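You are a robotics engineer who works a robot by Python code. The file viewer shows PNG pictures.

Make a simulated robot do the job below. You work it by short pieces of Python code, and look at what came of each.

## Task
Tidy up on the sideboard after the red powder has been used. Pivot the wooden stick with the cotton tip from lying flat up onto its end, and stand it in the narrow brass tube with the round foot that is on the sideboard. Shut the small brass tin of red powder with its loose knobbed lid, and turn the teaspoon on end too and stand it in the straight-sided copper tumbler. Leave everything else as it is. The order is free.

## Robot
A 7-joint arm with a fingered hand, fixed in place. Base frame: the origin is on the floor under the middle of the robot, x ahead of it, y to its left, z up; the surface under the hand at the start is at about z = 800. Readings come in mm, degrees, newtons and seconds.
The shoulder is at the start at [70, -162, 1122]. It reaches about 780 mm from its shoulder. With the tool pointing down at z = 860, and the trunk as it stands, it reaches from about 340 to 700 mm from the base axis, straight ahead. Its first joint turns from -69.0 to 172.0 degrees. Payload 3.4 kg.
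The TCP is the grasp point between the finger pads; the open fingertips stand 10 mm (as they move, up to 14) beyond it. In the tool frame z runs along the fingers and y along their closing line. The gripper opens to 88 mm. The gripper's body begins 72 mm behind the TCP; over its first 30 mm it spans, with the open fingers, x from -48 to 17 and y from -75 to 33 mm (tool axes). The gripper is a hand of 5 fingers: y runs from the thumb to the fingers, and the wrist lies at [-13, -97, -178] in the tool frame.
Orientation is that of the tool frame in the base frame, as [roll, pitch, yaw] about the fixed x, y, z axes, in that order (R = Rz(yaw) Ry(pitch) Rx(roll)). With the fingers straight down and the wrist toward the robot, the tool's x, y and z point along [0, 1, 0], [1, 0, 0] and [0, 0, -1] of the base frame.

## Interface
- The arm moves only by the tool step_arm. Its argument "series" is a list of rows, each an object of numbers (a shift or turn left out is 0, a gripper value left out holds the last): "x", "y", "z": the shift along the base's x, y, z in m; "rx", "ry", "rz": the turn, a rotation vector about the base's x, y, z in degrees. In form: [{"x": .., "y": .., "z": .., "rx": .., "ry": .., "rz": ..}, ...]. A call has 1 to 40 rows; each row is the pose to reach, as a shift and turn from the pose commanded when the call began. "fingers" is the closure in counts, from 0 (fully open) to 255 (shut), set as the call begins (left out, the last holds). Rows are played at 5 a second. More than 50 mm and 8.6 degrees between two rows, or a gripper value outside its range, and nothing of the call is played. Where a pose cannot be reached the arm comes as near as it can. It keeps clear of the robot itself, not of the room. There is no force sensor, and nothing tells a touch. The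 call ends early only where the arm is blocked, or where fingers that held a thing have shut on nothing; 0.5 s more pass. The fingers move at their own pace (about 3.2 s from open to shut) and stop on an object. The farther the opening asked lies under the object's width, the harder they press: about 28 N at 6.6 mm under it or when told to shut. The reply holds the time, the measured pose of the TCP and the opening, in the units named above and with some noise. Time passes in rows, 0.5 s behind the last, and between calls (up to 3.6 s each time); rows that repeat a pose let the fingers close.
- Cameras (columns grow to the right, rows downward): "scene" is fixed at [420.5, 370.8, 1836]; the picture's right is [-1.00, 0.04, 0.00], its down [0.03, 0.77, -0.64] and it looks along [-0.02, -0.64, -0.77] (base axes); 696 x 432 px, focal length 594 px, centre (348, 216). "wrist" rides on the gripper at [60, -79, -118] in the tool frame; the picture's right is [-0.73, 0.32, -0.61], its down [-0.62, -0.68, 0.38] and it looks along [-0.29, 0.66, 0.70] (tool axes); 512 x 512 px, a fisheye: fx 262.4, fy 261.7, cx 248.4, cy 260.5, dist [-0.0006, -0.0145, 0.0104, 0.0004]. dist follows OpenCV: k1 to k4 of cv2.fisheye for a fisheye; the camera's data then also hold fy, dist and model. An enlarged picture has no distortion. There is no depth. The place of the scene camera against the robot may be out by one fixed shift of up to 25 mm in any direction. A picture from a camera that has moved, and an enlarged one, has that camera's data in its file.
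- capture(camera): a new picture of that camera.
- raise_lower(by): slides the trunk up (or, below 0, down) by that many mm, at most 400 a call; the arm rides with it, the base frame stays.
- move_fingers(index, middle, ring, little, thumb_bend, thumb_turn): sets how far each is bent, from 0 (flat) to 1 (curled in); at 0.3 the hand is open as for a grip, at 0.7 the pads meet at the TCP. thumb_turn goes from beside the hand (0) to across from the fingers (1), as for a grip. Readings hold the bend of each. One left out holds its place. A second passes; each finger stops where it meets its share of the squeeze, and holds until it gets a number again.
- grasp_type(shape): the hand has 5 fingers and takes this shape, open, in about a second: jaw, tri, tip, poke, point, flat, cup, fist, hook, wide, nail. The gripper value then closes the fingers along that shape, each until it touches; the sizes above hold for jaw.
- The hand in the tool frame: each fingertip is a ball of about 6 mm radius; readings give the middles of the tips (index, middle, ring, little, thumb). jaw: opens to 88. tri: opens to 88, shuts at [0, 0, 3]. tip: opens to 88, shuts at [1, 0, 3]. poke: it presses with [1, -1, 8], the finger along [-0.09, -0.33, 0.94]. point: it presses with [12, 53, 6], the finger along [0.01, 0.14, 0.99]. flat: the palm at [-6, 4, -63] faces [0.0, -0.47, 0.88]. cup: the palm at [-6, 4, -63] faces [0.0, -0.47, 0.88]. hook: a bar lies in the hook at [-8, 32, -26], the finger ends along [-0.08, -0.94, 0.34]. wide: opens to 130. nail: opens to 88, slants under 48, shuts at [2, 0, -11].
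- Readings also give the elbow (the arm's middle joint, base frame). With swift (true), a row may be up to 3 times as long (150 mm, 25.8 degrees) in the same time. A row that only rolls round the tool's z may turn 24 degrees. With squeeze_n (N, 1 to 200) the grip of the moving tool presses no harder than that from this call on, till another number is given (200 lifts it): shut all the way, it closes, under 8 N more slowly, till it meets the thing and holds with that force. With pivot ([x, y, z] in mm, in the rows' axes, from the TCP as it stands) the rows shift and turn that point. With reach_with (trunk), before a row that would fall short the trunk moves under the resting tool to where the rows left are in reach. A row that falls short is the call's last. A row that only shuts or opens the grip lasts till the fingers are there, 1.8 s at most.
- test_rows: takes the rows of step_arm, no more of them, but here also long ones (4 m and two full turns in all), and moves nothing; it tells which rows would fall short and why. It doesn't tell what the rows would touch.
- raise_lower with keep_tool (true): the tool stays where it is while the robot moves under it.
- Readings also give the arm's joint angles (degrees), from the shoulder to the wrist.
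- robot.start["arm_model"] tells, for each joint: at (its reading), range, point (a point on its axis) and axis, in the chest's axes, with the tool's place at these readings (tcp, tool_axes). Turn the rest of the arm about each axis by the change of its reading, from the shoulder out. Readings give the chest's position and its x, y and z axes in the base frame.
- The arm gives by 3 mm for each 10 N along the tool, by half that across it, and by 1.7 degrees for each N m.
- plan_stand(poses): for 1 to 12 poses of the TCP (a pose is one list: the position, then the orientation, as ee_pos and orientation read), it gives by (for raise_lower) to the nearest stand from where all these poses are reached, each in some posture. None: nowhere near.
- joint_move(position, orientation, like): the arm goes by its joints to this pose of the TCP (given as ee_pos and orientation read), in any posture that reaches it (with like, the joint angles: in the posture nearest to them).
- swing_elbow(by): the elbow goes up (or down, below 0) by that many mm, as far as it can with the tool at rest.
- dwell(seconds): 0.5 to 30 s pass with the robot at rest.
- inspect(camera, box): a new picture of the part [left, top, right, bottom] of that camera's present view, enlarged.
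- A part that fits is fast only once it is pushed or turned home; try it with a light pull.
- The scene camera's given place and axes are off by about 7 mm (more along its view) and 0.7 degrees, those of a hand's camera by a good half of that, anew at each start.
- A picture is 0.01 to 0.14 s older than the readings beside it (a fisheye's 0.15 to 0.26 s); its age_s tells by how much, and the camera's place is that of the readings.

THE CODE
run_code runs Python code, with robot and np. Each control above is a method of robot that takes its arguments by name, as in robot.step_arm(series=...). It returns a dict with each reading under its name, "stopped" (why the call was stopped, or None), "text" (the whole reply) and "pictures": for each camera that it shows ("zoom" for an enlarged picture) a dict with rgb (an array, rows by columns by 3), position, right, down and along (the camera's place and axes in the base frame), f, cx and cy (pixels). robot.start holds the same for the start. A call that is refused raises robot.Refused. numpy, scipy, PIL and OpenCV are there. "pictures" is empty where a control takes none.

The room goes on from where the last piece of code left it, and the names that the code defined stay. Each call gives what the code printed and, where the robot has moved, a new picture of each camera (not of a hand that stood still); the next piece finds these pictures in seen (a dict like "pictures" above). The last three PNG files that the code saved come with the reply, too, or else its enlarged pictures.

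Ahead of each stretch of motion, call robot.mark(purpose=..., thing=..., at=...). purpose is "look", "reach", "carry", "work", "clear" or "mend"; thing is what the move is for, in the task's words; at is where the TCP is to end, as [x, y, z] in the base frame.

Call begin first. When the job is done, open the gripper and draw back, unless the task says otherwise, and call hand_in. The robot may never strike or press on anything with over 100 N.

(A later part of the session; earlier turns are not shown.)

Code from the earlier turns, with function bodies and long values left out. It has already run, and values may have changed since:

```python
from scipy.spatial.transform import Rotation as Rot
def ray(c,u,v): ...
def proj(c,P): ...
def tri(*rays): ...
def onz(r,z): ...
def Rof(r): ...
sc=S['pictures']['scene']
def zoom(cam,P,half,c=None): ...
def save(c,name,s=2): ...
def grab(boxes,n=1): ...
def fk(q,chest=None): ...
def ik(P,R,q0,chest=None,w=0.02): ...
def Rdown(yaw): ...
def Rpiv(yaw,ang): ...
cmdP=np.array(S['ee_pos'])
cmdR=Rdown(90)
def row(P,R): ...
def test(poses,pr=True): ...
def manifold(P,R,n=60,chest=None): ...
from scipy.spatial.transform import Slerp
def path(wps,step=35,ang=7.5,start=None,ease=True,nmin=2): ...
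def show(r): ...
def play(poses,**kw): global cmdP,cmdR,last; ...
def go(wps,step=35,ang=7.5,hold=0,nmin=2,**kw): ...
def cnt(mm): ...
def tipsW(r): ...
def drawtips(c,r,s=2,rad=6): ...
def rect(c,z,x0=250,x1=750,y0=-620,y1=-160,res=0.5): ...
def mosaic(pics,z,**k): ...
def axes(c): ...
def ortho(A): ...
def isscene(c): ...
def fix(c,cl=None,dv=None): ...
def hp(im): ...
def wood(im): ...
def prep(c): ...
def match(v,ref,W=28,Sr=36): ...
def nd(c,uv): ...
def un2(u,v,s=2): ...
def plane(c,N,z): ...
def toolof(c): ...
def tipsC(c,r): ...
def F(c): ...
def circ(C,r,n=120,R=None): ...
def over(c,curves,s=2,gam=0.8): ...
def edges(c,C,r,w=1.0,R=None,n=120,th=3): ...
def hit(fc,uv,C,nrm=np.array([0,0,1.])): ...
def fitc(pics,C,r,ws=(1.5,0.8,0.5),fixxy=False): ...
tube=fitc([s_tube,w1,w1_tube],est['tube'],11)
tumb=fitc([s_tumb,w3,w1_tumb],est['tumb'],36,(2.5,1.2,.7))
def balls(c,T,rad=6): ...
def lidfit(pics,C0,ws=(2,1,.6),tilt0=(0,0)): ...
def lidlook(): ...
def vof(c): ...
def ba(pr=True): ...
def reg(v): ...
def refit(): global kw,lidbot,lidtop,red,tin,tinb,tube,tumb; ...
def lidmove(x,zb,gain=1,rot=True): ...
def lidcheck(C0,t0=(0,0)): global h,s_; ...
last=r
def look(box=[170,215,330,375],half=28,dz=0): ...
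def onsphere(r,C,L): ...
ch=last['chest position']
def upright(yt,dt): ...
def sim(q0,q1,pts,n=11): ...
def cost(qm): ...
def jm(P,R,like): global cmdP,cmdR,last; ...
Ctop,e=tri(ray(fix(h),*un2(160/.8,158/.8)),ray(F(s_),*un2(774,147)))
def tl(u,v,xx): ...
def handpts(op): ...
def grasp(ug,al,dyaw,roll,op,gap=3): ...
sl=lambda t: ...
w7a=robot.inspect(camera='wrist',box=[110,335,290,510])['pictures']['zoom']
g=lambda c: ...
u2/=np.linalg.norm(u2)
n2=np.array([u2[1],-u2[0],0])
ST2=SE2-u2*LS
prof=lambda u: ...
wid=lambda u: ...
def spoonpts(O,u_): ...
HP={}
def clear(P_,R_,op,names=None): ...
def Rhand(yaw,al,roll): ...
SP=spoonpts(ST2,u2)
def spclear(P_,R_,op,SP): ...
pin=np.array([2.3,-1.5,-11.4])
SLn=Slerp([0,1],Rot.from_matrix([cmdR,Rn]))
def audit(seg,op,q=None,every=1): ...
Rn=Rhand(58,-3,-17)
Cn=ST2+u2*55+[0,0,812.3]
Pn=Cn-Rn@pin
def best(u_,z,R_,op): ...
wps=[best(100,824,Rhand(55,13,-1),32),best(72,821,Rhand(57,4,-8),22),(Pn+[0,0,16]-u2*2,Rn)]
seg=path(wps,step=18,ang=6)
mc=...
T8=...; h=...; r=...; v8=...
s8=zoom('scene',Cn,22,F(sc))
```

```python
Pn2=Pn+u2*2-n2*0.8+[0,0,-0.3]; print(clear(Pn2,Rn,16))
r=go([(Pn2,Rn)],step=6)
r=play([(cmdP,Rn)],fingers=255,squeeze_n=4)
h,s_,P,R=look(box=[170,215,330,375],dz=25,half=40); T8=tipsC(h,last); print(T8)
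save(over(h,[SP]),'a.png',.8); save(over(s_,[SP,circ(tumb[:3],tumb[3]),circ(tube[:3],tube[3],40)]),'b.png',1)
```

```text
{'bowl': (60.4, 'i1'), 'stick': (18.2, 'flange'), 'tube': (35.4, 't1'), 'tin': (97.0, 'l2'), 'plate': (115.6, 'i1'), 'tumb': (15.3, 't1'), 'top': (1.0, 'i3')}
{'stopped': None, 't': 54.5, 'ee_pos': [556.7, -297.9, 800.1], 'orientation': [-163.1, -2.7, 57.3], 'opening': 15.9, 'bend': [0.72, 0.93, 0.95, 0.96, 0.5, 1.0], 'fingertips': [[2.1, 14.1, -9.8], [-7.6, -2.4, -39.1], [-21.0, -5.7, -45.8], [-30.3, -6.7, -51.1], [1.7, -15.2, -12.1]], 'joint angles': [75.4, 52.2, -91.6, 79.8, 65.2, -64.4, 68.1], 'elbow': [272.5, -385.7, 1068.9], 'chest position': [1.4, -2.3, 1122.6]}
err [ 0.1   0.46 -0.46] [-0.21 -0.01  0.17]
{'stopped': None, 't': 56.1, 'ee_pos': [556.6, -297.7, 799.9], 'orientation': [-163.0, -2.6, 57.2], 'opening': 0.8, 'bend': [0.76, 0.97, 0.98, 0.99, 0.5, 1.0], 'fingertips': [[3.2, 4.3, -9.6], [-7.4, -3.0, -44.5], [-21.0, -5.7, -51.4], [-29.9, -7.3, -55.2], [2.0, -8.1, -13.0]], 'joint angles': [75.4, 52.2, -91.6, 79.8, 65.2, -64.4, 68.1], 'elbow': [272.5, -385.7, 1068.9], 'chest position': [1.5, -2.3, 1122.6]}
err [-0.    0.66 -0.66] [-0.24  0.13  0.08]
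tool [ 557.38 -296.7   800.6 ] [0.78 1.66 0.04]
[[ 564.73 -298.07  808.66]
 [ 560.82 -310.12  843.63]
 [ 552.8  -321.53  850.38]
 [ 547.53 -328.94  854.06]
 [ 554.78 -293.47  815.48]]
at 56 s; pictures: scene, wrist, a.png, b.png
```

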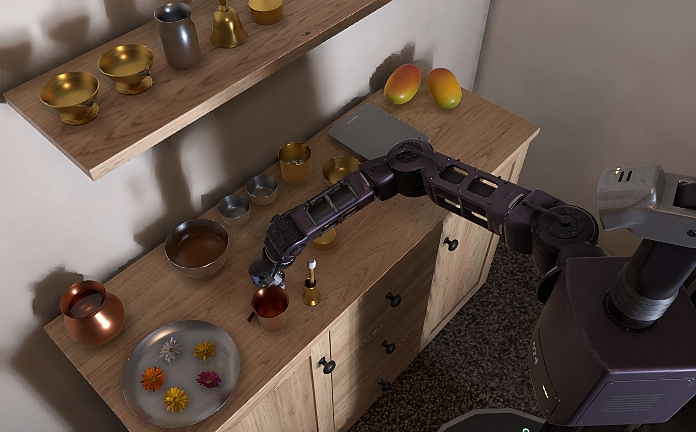

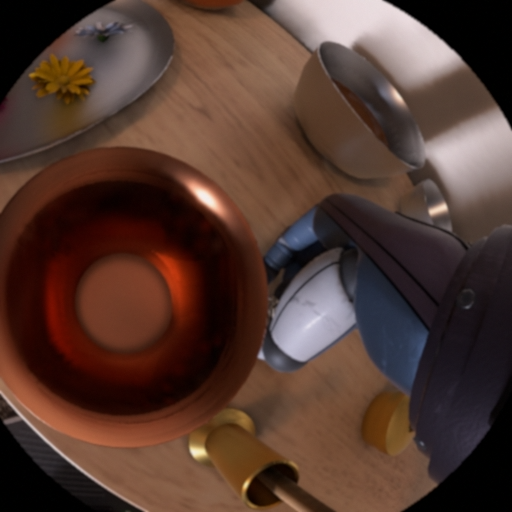

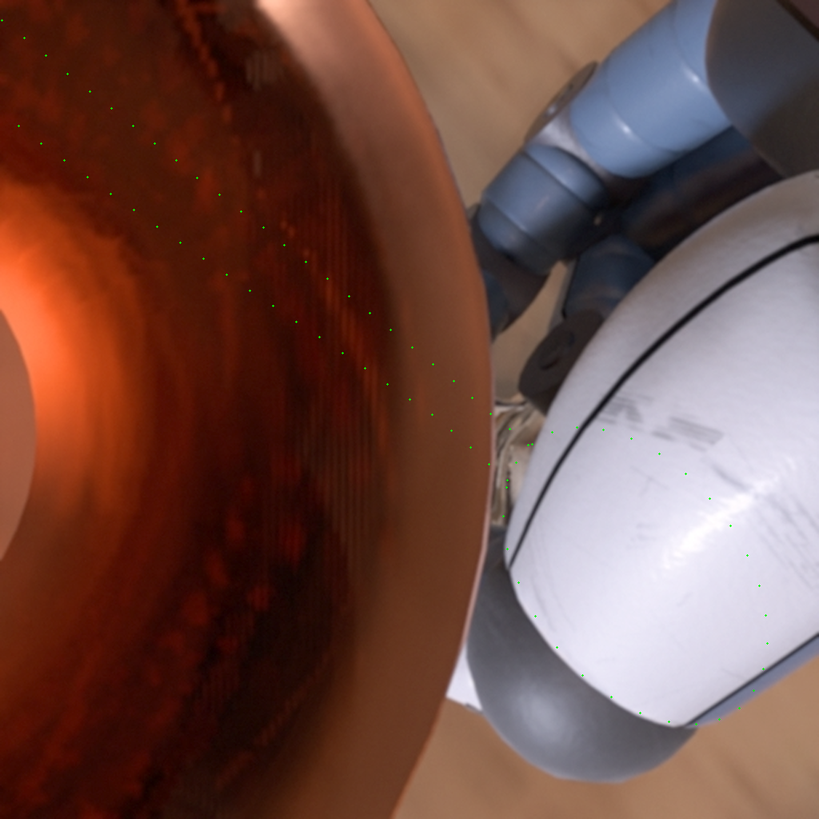

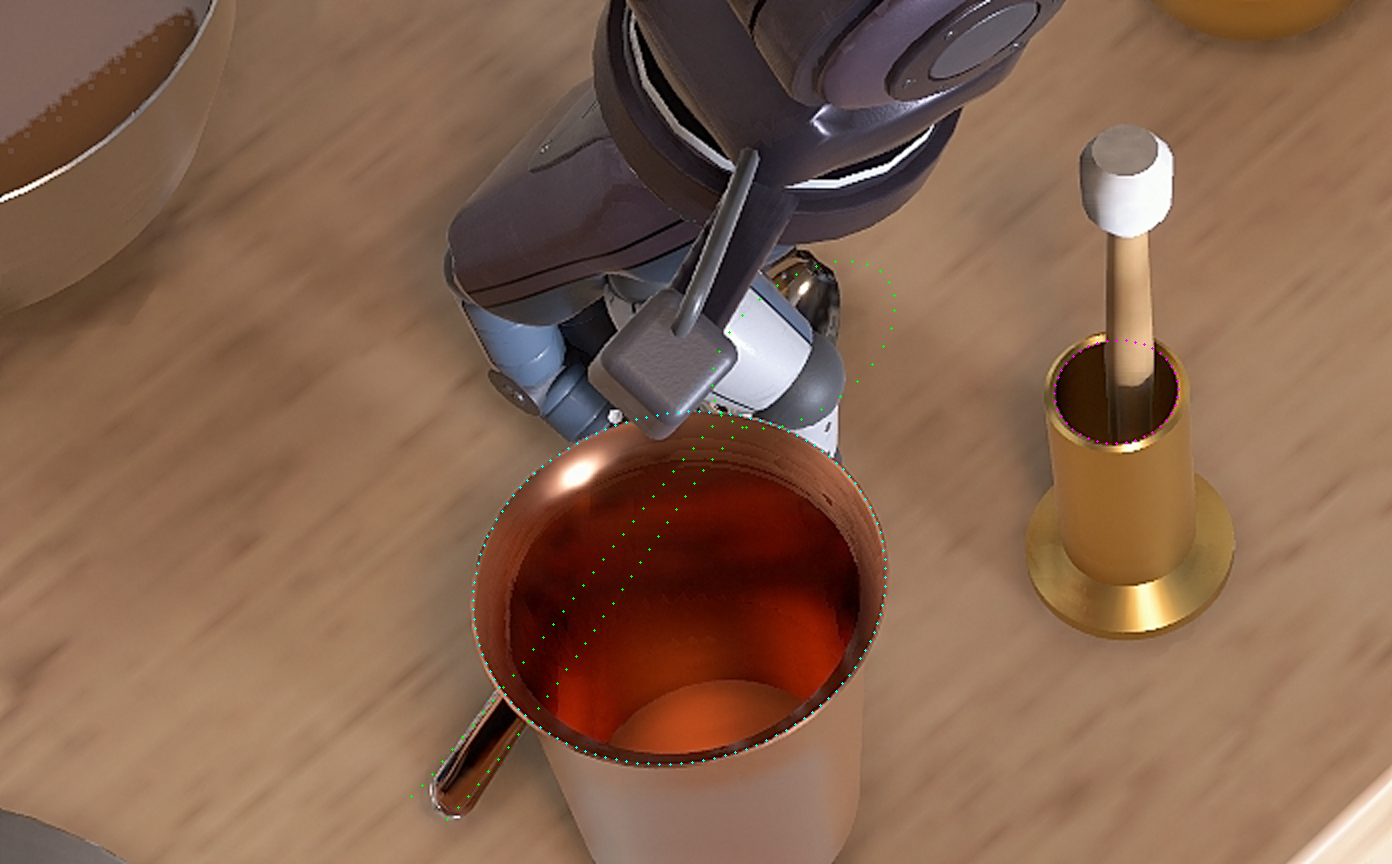

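```python
C0=cmdP+cmdR@pin; C1=C0+n2*50-u2*8+[0,0,1]; R1=Rhand(53,-3,-3)
seg=path([(C0+n2*18-u2*4+[0,0,2]-Rhand(56.5,-3,-14)@pin,Rhand(56.5,-3,-14)),(C1-R1@pin,R1)],step=10,ang=4)
audit(seg,6); r=test(seg)
mc=min(min(v[0] for k,v in clear(P_,R_,6).items() if k!='top') for P_,R_ in seg); print(mc)
if mc>10 and 'every row' in r['text']:
    robot.mark(purpose='carry',thing='teaspoon',at=seg[-1][0].round(1).tolist())
    r=play(seg)
    v9=grab([[20,60,200,240],[140,40,320,220],[40,200,220,380],[120,330,300,510],[260,350,420,510],[130,170,310,350],[170,20,320,170]]); v9['read']=last; reg(v9)
    h,s_,P,R=look(box=[90,150,330,390],dz=10,half=40); T9=tipsC(h,last); print(T9)
    save(over(h,balls(h,T9[[0,4]])),'a.png',1); save(over(s_,[circ(tumb[:3],tumb[3])]),'b.png',1)
```

```text
0 [ 559. -301.  801.] [ 75.  52. -92.  79.  65. -64.  68.] 0.0 tumb (18.0, 't1') top (3.1, 'i3') forearm-stick 88
1 [ 564. -307.  802.] [ 75.  52. -92.  78.  64. -63.  68.] 0.0 tumb (22.0, 't1') top (4.3, 'i3') forearm-stick 89
2 [ 571. -314.  802.] [ 75.  52. -92.  77.  62. -62.  69.] 0.0 stick (26.7, 'flange') top (5.2, 'i3') forearm-stick 89
3 [ 579. -321.  802.] [ 75.  52. -92.  78.  58. -61.  73.] 0.0 stick (27.6, 'flange') top (5.7, 'i3') forearm-stick 85
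4 [ 586. -328.  802.] [ 75.  52. -92.  78.  54. -60.  76.] 0.0 stick (27.2, 'flange') top (6.1, 'i3') forearm-stick 81
5 [ 592. -333.  802.] [ 74.  52. -93.  77.  51. -59.  78.] 0.0 bowl (23.0, 'i1') top (6.1, 'i3') forearm-stick 77
6 [ 595. -335.  801.] [ 74.  52. -93.  77.  49. -59.  79.] 0.0 bowl (20.3, 'i1') top (6.0, 'i3') forearm-stick 76
every row is in reach
18.0
{'stopped': None, 't': 58.0, 'ee_pos': [596.1, -334.7, 801.7], 'orientation': [-177.0, -2.8, 53.0], 'opening': 0.2, 'bend': [0.77, 0.98, 1.0, 1.0, 0.52, 1.0], 'fingertips': [[3.9, 2.3, -11.1], [-7.1, -2.6, -45.5], [-21.9, -5.2, -52.4], [-30.8, -5.8, -57.3], [1.9, -7.2, -11.4]], 'joint angles': [73.9, 51.3, -92.1, 77.1, 48.9, -59.6, 79.0], 'elbow': [276.4, -388.0, 1060.4], 'chest position': [1.6, -2.3, 1122.6]}
err [1.21 0.68 0.27] [-0.16  0.11  0.16]
18 [ 1.94 -0.13  0.  ]
dv [-0.47  0.73  1.03  0.16  0.39 -0.1 ] 0.0814013023631901
tool [ 596.42 -334.17  800.53] [ 1.53  1.21 -0.9 ]
[[ 600.72 -333.24  811.68]
 [ 590.55 -341.52  845.69]
 [ 579.62 -352.23  851.95]
 [ 573.83 -359.31  856.42]
 [ 591.94 -329.15  812.37]]
at 58 s; pictures: scene, wrist, a.png, b.png
```

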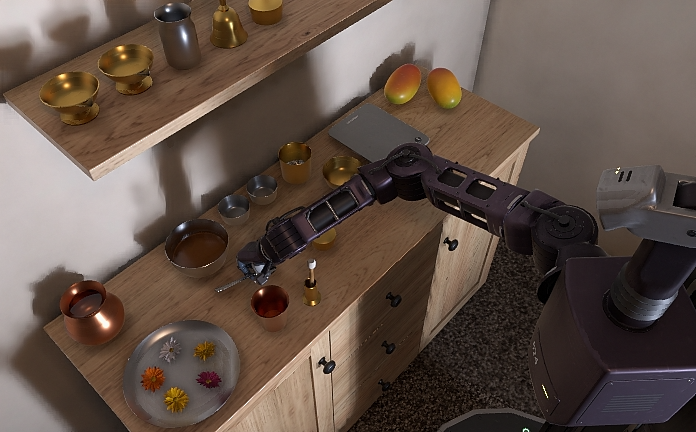

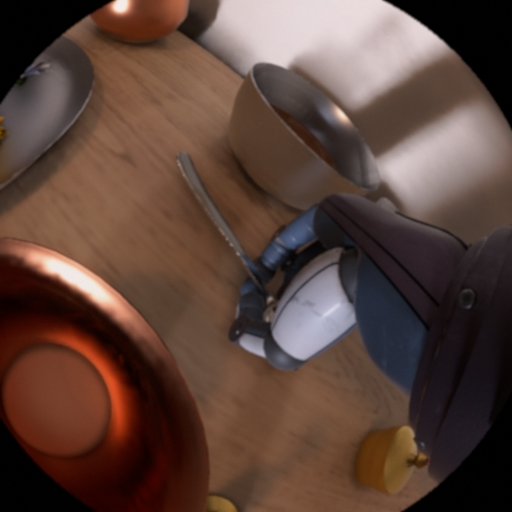

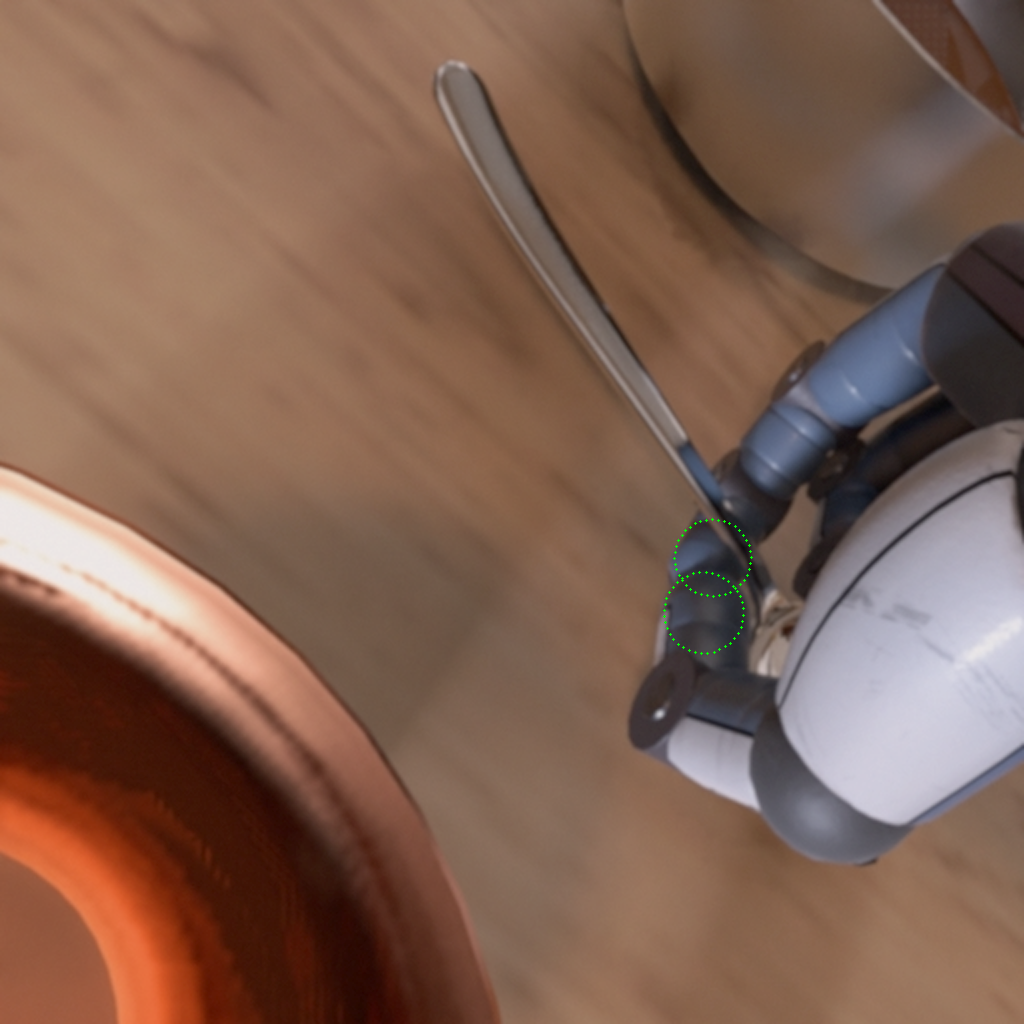

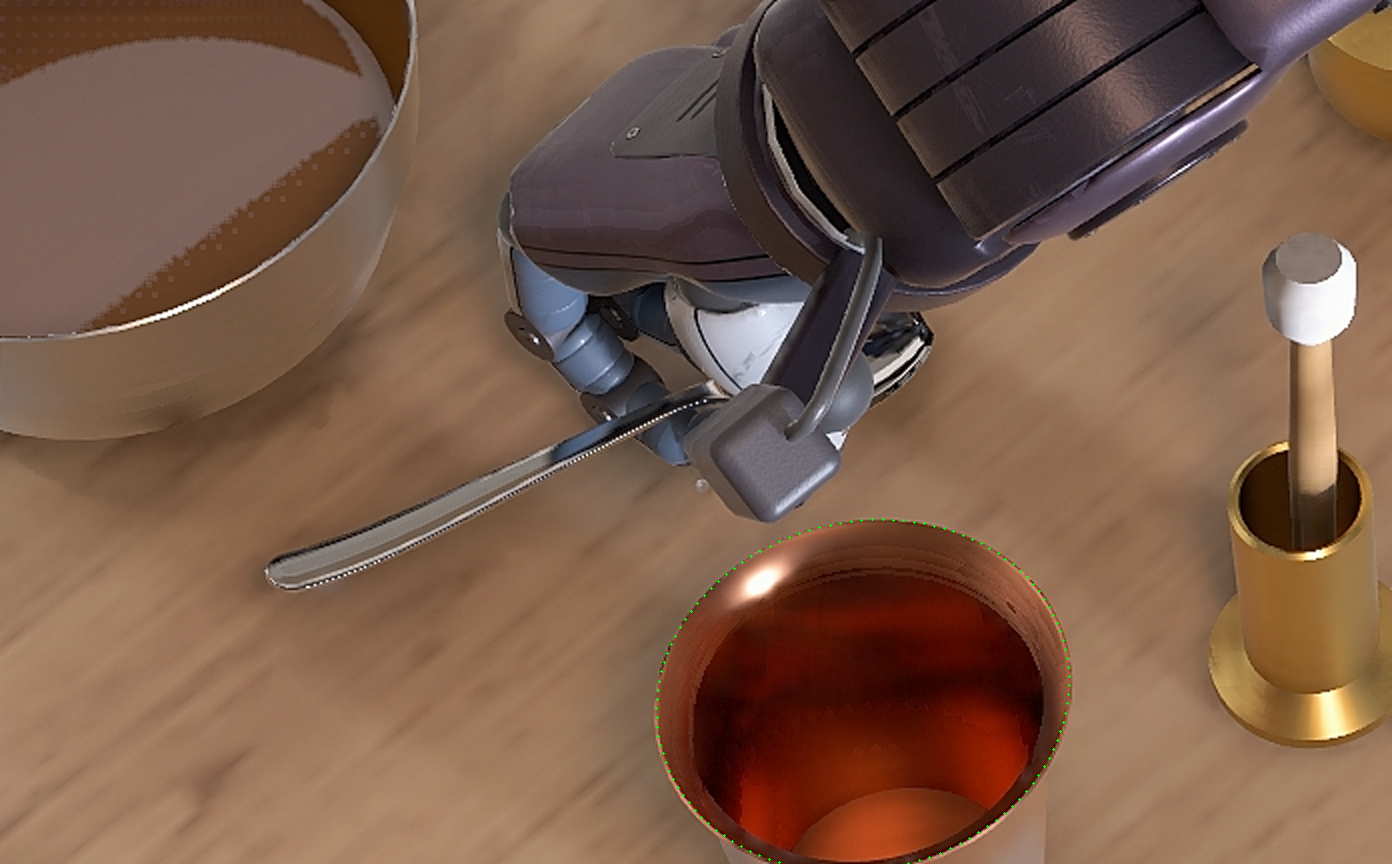

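```python
E3,e=tri(ray(F(h),*un2(452,65)),ray(F(s_),*un2(268,575))); print(E3,e)
N3,e=tri(ray(F(h),*un2(768,597)),ray(F(s_),*un2(712,390))); print(N3,e)
d=E3-N3; print(np.linalg.norm(d),np.degrees(np.arctan2(d[1],d[0])))
print(onz(ray(F(s_),*un2(928,322)),807))
u3=np.r_[d[:2],0]; u3/=np.linalg.norm(u3); print('bowl clearance of grasp there',clear(np.r_[(N3+u3*58)[:2],806]-Rhand(np.degrees(np.arctan2(d[1],d[0])),20,3)@pin,Rhand(np.degrees(np.arctan2(d[1],d[0])),20,3),18))
Bc=N3-u3*24
for az in (30,35,40,45,50,55,60):
    a=np.radians(az); g_=np.r_[Bc[:2]+82*np.array([np.cos(a),np.sin(a)]),806]; R_=Rhand(az,20,3); print(az,g_,clear(g_-R_@pin,R_,18,['bowl','tumb','plate','stick']))
```

```text
[ 672.51 -293.43  825.21] [array([ 0.21, -0.77,  0.56]), array([-0.21,  0.77, -0.56])]
[ 594.07 -343.3   811.15] [array([-0.08, -0.04,  0.02]), array([ 0.08,  0.04, -0.02])]
94.01039079563925 32.44724584465884
[ 552.94 -360.85  807.  ]
bowl clearance of grasp there {'bowl': (-10.3, 'i1'), 'stick': (119.0, 'thenar'), 'tube': (116.3, 'thenar'), 'tin': (162.9, 'l1'), 'plate': (43.7, 'cam'), 'tumb': (19.7, 'flange'), 'top': (-0.3, 't3')}
30 [ 644.83 -315.17  806.  ] {'bowl': (-13.7, 'i1'), 'stick': (122.3, 'thenar'), 'plate': (43.7, 'cam'), 'tumb': (23.5, 'flange')}
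35 [ 640.99 -309.14  806.  ] {'bowl': (-6.5, 'i1'), 'stick': (115.5, 'thenar'), 'plate': (43.7, 'cam'), 'tumb': (16.1, 'flange')}
40 [ 636.63 -303.47  806.  ] {'bowl': (1.4, 'i1'), 'stick': (107.8, 'flange'), 'plate': (43.7, 'cam'), 'tumb': (8.8, 'flange')}
45 [ 631.8  -298.19  806.  ] {'bowl': (9.6, 'i1'), 'stick': (99.7, 'flange'), 'plate': (43.7, 'cam'), 'tumb': (4.4, 'flange')}
50 [ 626.53 -293.36  806.  ] {'bowl': (18.1, 'i1'), 'stick': (90.9, 'flange'), 'plate': (43.7, 'cam'), 'tumb': (1.9, 'thenar')}
55 [ 620.85 -289.    806.  ] {'bowl': (26.7, 'i1'), 'stick': (81.3, 'wrist'), 'plate': (44.6, 'cam'), 'tumb': (-4.3, 'thenar')}
60 [ 614.82 -285.16  806.  ] {'bowl': (35.4, 'i1'), 'stick': (71.6, 'wrist'), 'plate': (49.4, 'cam'), 'tumb': (-5.6, 'thenar')}
at 58 s; pictures: none, as the robot has not moved
```

```python
for op_ in list(HP):
    del HP[op_]
import types
def hp2(op):
    Q,rad,nm=handpts(op); keep=[i for i,n in enumerate(nm) if n!='flange']; Q=list(Q[keep]);rad=list(rad[keep]);nm=[nm[i] for i in keep]
    ax=np.array([0,.6,.8]); b=np.array([0,.8,-.6]); c0=np.array([-13,-97,-178.])
    for s in (20,38,56,73):
        for t in np.linspace(0,2*np.pi,20,endpoint=False): Q.append(c0+ax*s+27*(np.cos(t)*b+np.sin(t)*np.array([1,0,0]))); rad.append(7); nm.append('flange')
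    for x in (-5,-15,-28): Q.append(np.array([x,-45,-100.])); rad.append(19); nm.append('thenar')
    return np.array(Q),np.array(rad),nm
for op_ in range(0,50): HP[op_]=hp2(op_)
print('Bc',Bc,(Bc-ST2)@u2,(Bc-ST2)@n2)
for du in (0,-10,-20,-30,-40):
    o=[]
    for dn in (0,-5,-10,5):
        for az in range(30,62,3):
          for roll in (0,):
            a=np.radians(az); g_=np.r_[(Bc+u3*du+np.array([u3[1],-u3[0],0])*dn)[:2]+82*np.array([np.cos(a),np.sin(a)]),806]; R_=Rhand(az,20,roll); c=clear(g_-R_@pin,R_,18,['bowl','tumb','stick'])
            o.append((min(v[0] for v in c.values()),dn,az,roll,g_,c))
    o.sort(key=lambda t:-t[0]); print(du,o[0]); print('   dn0',[t for t in o if t[1]==0][0])
```

```text
Bc [ 573.82 -356.17  811.15] 18.116315187009885 44.97008404389118
0 (10.9, -10, 42, 0, array([ 629.39, -292.87,  806.  ]), {'bowl': (13.5, 'i1'), 'stick': (104.5, 'thenar'), 'tumb': (10.9, 'thenar')})
   dn0 (9.0, 0, 48, 0, array([ 628.69, -295.24,  806.  ]), {'bowl': (13.6, 'i1'), 'stick': (97.4, 'wrist'), 'tumb': (9.0, 'thenar')})
-10 (9.9, -10, 39, 0, array([ 623.74, -301.5 ,  806.  ]), {'bowl': (9.9, 'i1'), 'stick': (99.1, 'thenar'), 'tumb': (11.1, 'thenar')})
   dn0 (9.4, 0, 45, 0, array([ 623.36, -303.56,  806.  ]), {'bowl': (9.4, 'i1'), 'stick': (93.0, 'flange'), 'tumb': (9.4, 'thenar')})
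-20 (8.3, -10, 36, 0, array([ 617.91, -310.27,  806.  ]), {'bowl': (8.3, 'i1'), 'stick': (93.9, 'thenar'), 'tumb': (11.8, 'thenar')})
   dn0 (7.1, 0, 42, 0, array([ 617.88, -312.04,  806.  ]), {'bowl': (7.1, 'i1'), 'stick': (88.3, 'flange'), 'tumb': (10.3, 'thenar')})
-30 (9.1, -10, 36, 0, array([ 609.48, -315.63,  806.  ]), {'bowl': (12.2, 'i1'), 'stick': (84.8, 'thenar'), 'tumb': (9.1, 'thenar')})
   dn0 (7.1, 0, 42, 0, array([ 609.44, -317.4 ,  806.  ]), {'bowl': (10.7, 'i1'), 'stick': (78.8, 'flange'), 'tumb': (7.1, 'thenar')})
-40 (11.8, -10, 30, 0, array([ 605.71, -328.2 ,  806.  ]), {'bowl': (11.8, 'i1'), 'stick': (84.2, 'thenar'), 'tumb': (13.6, 'flange')})
   dn0 (9.8, 0, 39, 0, array([ 603.79, -326.03,  806.  ]), {'bowl': (11.8, 'i1'), 'stick': (74.4, 'flange'), 'tumb': (9.8, 'thenar')})
at 58 s; pictures: none, as the robot has not moved
```

```python
Rz=lambda a:Rot.from_euler('z',a,degrees=True).as_matrix()
n3=np.array([u3[1],-u3[0],0])
seg=[(Bc+Rz(12*t)@(cmdP-Bc)+[0,0,-4.5*t]-n3*3*t,Rz(12*t)@cmdR) for t in (.15,.45,.8,1)]
audit(seg,2)
mc=min(min(v[0] for k,v in clear(P_,R_,20).items() if k!='top') for P_,R_ in seg); print(mc)
if mc>8:
    r=play(seg)
    h,s_,P,R=look(box=[60,150,300,390],dz=10,half=40); T9=tipsC(h,last); print(T9)
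    save(over(h,balls(h,T9[[0,4]])),'a.png',1); save(over(s_,[circ(tumb[:3],tumb[3])]),'b.png',1)
```

```text
0 [ 594. -334.  801.] [ 74.  52. -92.  78.  49. -58.  77.] 0.0 stick (21.7, 'wrist') top (5.4, 'i3') forearm-stick 74
1 [ 592. -332.  799.] [ 73.  53. -92.  78.  50. -56.  74.] 0.0 stick (19.5, 'wrist') top (4.1, 'i3') forearm-stick 73
2 [ 590. -330.  798.] [ 73.  54. -93.  79.  51. -53.  70.] 0.0 stick (17.3, 'wrist') top (2.5, 'i3') forearm-stick 70
3 [ 588. -329.  797.] [ 73.  54. -93.  79.  52. -52.  68.] 0.0 stick (16.3, 'wrist') top (1.6, 'i3') forearm-stick 69
16.3
{'stopped': None, 't': 59.2, 'ee_pos': [588.9, -328.8, 797.7], 'orientation': [-176.8, -2.9, 64.5], 'opening': 0.2, 'bend': [0.77, 0.98, 1.0, 1.0, 0.52, 1.0], 'fingertips': [[3.9, 2.3, -11.1], [-7.1, -2.6, -45.5], [-21.9, -5.2, -52.4], [-30.8, -5.8, -57.3], [1.9, -7.2, -11.4]], 'joint angles': [74.5, 53.9, -94.5, 79.3, 51.9, -51.9, 68.7], 'elbow': [267.5, -396.6, 1063.6], 'chest position': [1.5, -2.4, 1122.8]}
err [0.4  0.13 0.77] [-0.    0.22 -0.33]
tool [ 589.51 -329.05  796.84] [ 1.02 -0.12 -0.09]
[[ 593.58 -327.29  807.98]
 [ 585.4  -337.5   841.99]
 [ 576.88 -350.21  848.27]
 [ 572.65 -358.32  852.74]
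 [ 584.16 -325.05  808.7 ]]
at 59 s; pictures: scene, wrist, a.png, b.png
```

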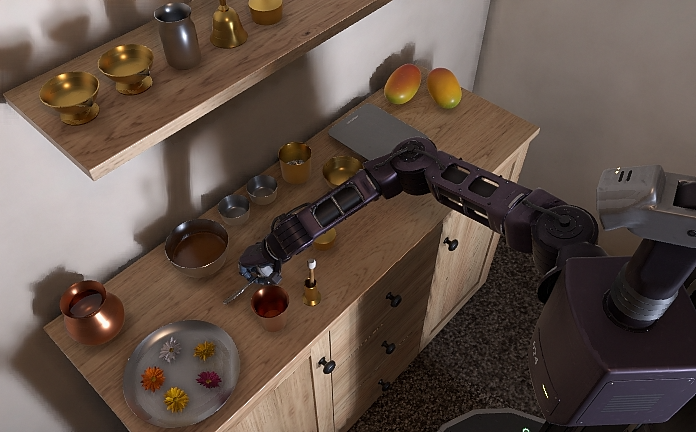

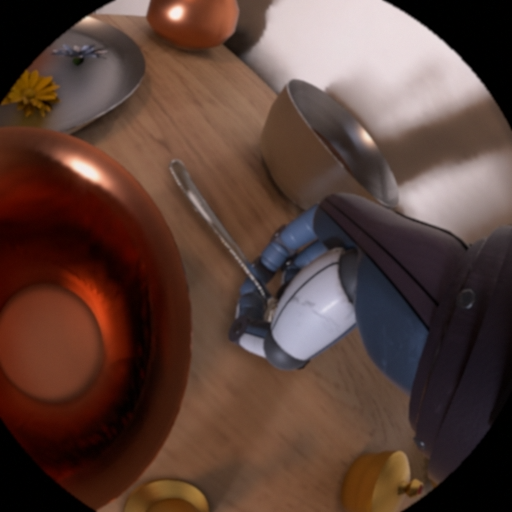

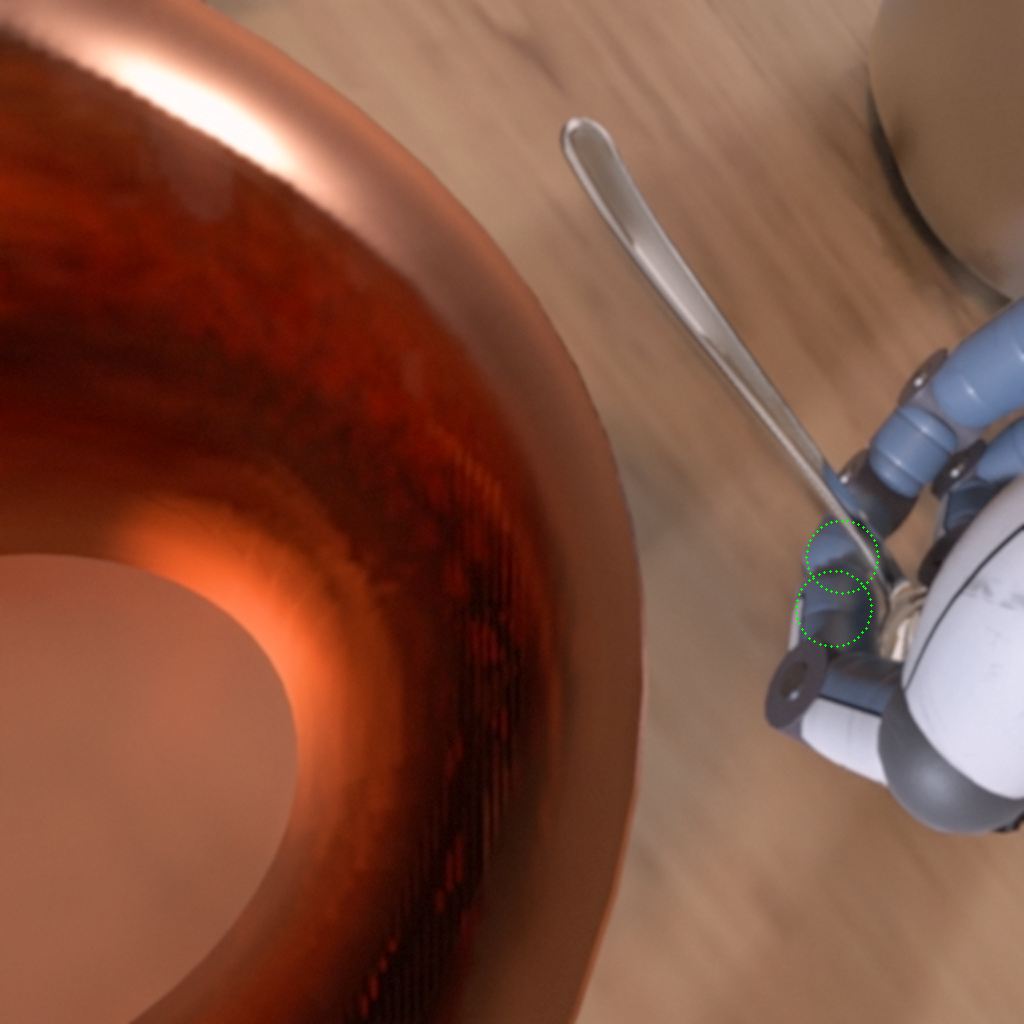

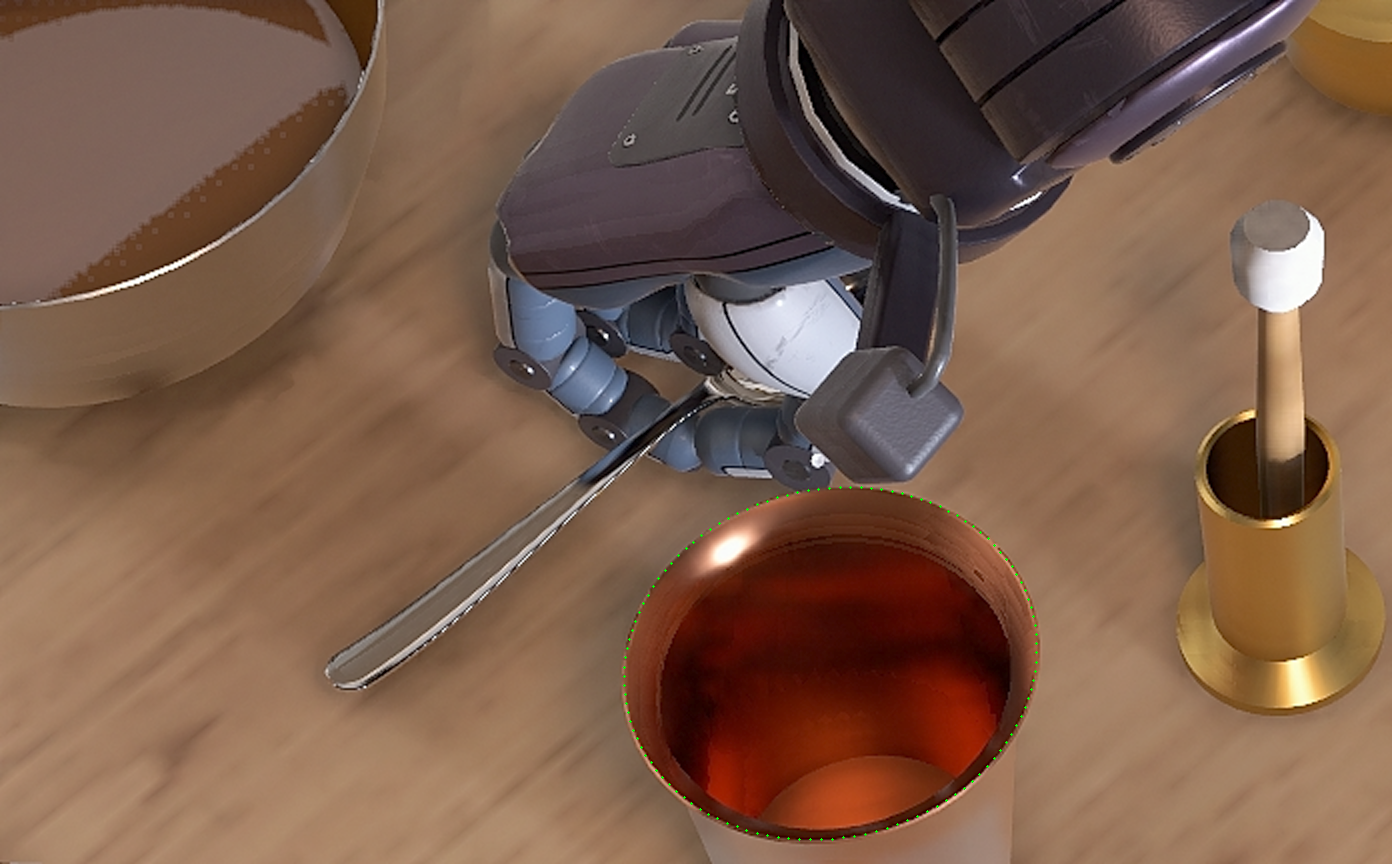

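```python
E3,e=tri(ray(fix(h),*un2(580,122)),ray(F(s_),*un2(333,682))); print(E3,e)
N3,e=tri(ray(fix(h),*un2(897,588)),ray(F(s_),*un2(714,385))); print(N3,e)
d=E3-N3; print(np.linalg.norm(d),np.degrees(np.arctan2(d[1],d[0])))
u3=np.r_[d[:2],0]; u3/=np.linalg.norm(u3); n3=np.array([u3[1],-u3[0],0])
for t in T9[[0,4]]: print((t-N3)@u3,(t-N3)@n3,t[2])
H=hit(F(s_),np.array([un2(690,403),un2(660,428),un2(625,457),un2(570,505)]),N3,n3); print(np.c_[(H-N3)@u3,H[:,2]])
hz=robot.inspect(camera='wrist',box=[220,250,300,330])['pictures']['zoom']; sz=zoom('scene',T9[0],12,F(sc))
save(over(hz,balls(hz,T9[[0,4]]),gam=.6),'a.png',1); save(over(sz,balls(sz,T9[[0,4]]),gam=.6),'b.png',1)
```

```text
[ 654.69 -271.52  814.  ] [array([-0.49,  0.93, -0.69]), array([ 0.49, -0.93,  0.69])]
[ 585.95 -331.34  818.04] [array([-0.13, -0.35,  0.22]), array([ 0.13,  0.35, -0.22])]
91.21925442282023 41.02937234851387
8.420350484980608 1.9524039847592691 807.97762027888
2.783534165774429 -5.9241229902632195 808.7033093274914
[[  5.64 818.31]
 [ 13.06 817.28]
 [ 21.67 816.13]
 [ 35.23 813.61]]
at 59 s; pictures: a.png, b.png
```

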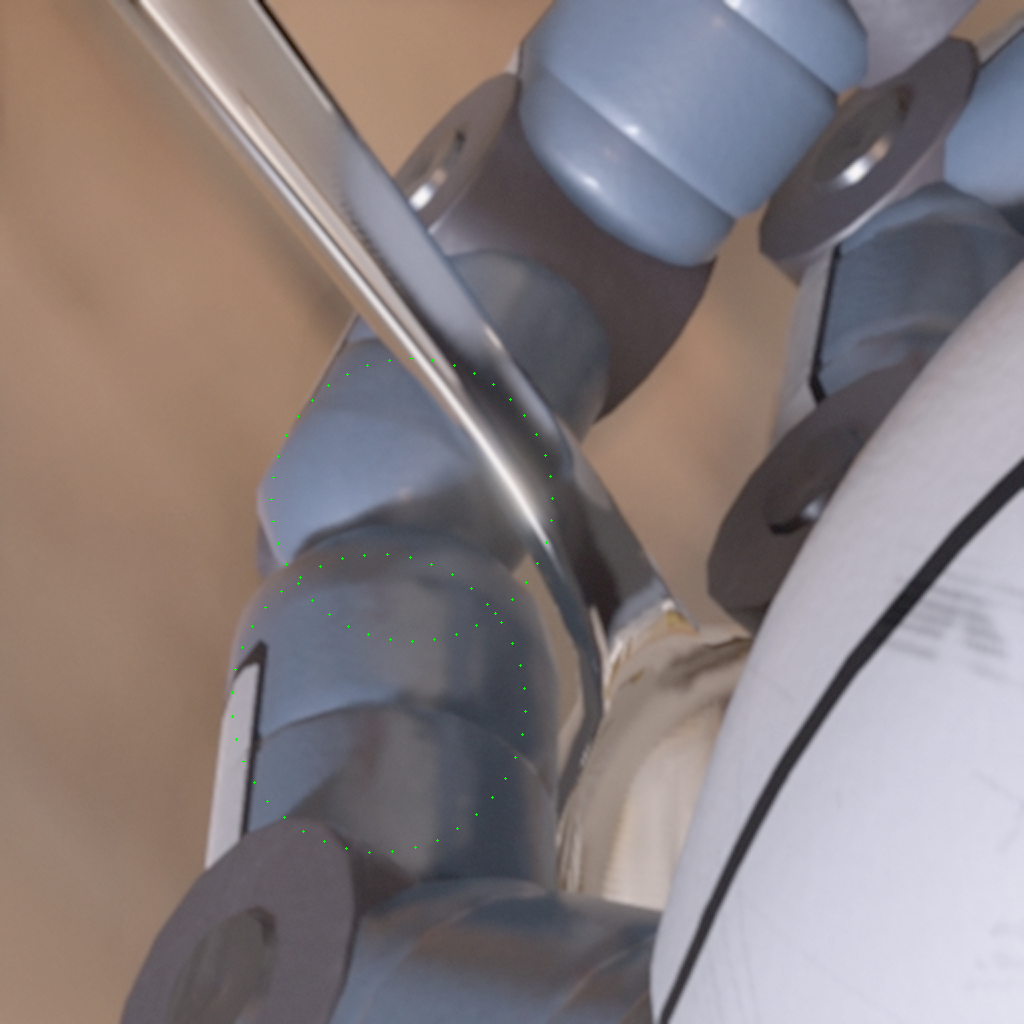

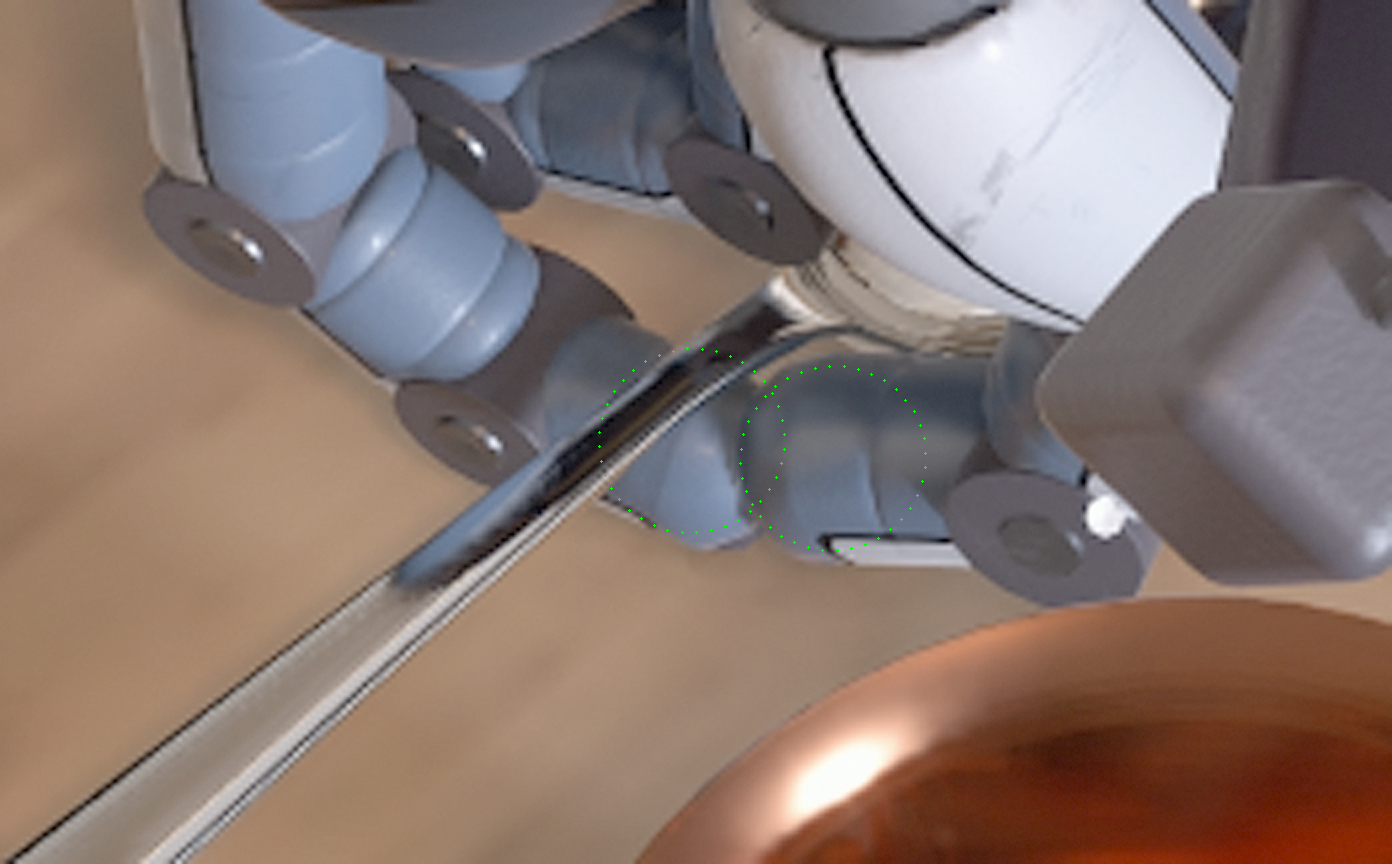

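```python
p=cmdP.copy(); R_=cmdR.copy(); yv=R_[:,1].copy(); yv[2]=0
seg=[(p-yv*a+[0,0,-dz],R_) for a,dz in ((1.5,1.2),(4,2.0),(5.5,2.2))]
print(clear(*seg[-1],20))
r=play(seg,fingers=cnt(20))
v10=grab([[20,60,200,240],[140,40,320,220],[120,330,300,510],[260,350,420,510],[130,170,310,350],[170,20,320,170]]); v10['read']=last
h,s_,P,R=look(box=[60,150,300,390],dz=10,half=40); T9=tipsC(h,last); print(T9)
save(over(h,balls(h,T9[[0,4]])),'a.png',1); save(over(s_,[circ(tumb[:3],tumb[3])]),'b.png',1)
```

```text
{'bowl': (28.3, 'i1'), 'stick': (12.4, 'wrist'), 'tube': (50.0, 'flange'), 'tin': (84.9, 'thenar'), 'plate': (123.1, 'i1'), 'tumb': (34.6, 'cam'), 'top': (-1.1, 'i3')}
{'stopped': None, 't': 60.3, 'ee_pos': [584.0, -325.3, 796.2], 'orientation': [-177.0, -2.9, 64.7], 'opening': 21.9, 'bend': [0.71, 0.93, 0.95, 0.97, 0.5, 1.0], 'fingertips': [[2.2, 17.0, -10.4], [-7.3, -2.5, -39.7], [-21.6, -4.9, -46.8], [-30.3, -8.2, -52.6], [1.2, -15.9, -12.2]], 'joint angles': [74.0, 54.6, -94.4, 81.0, 50.9, -52.1, 69.8], 'elbow': [263.8, -397.2, 1062.5], 'chest position': [1.1, -2.0, 1122.8]}
err [0.48 1.31 1.47] [-0.09  0.04 -0.14]
tool [ 583.49 -326.14  795.85] [-0.03  0.46  1.12]
[[ 600.09 -332.03  805.44]
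 [ 579.16 -334.47  835.19]
 [ 571.12 -346.9   841.64]
 [ 564.6  -353.79  847.15]
 [ 569.91 -319.23  808.92]]
at 60 s; pictures: scene, wrist, a.png, b.png
```

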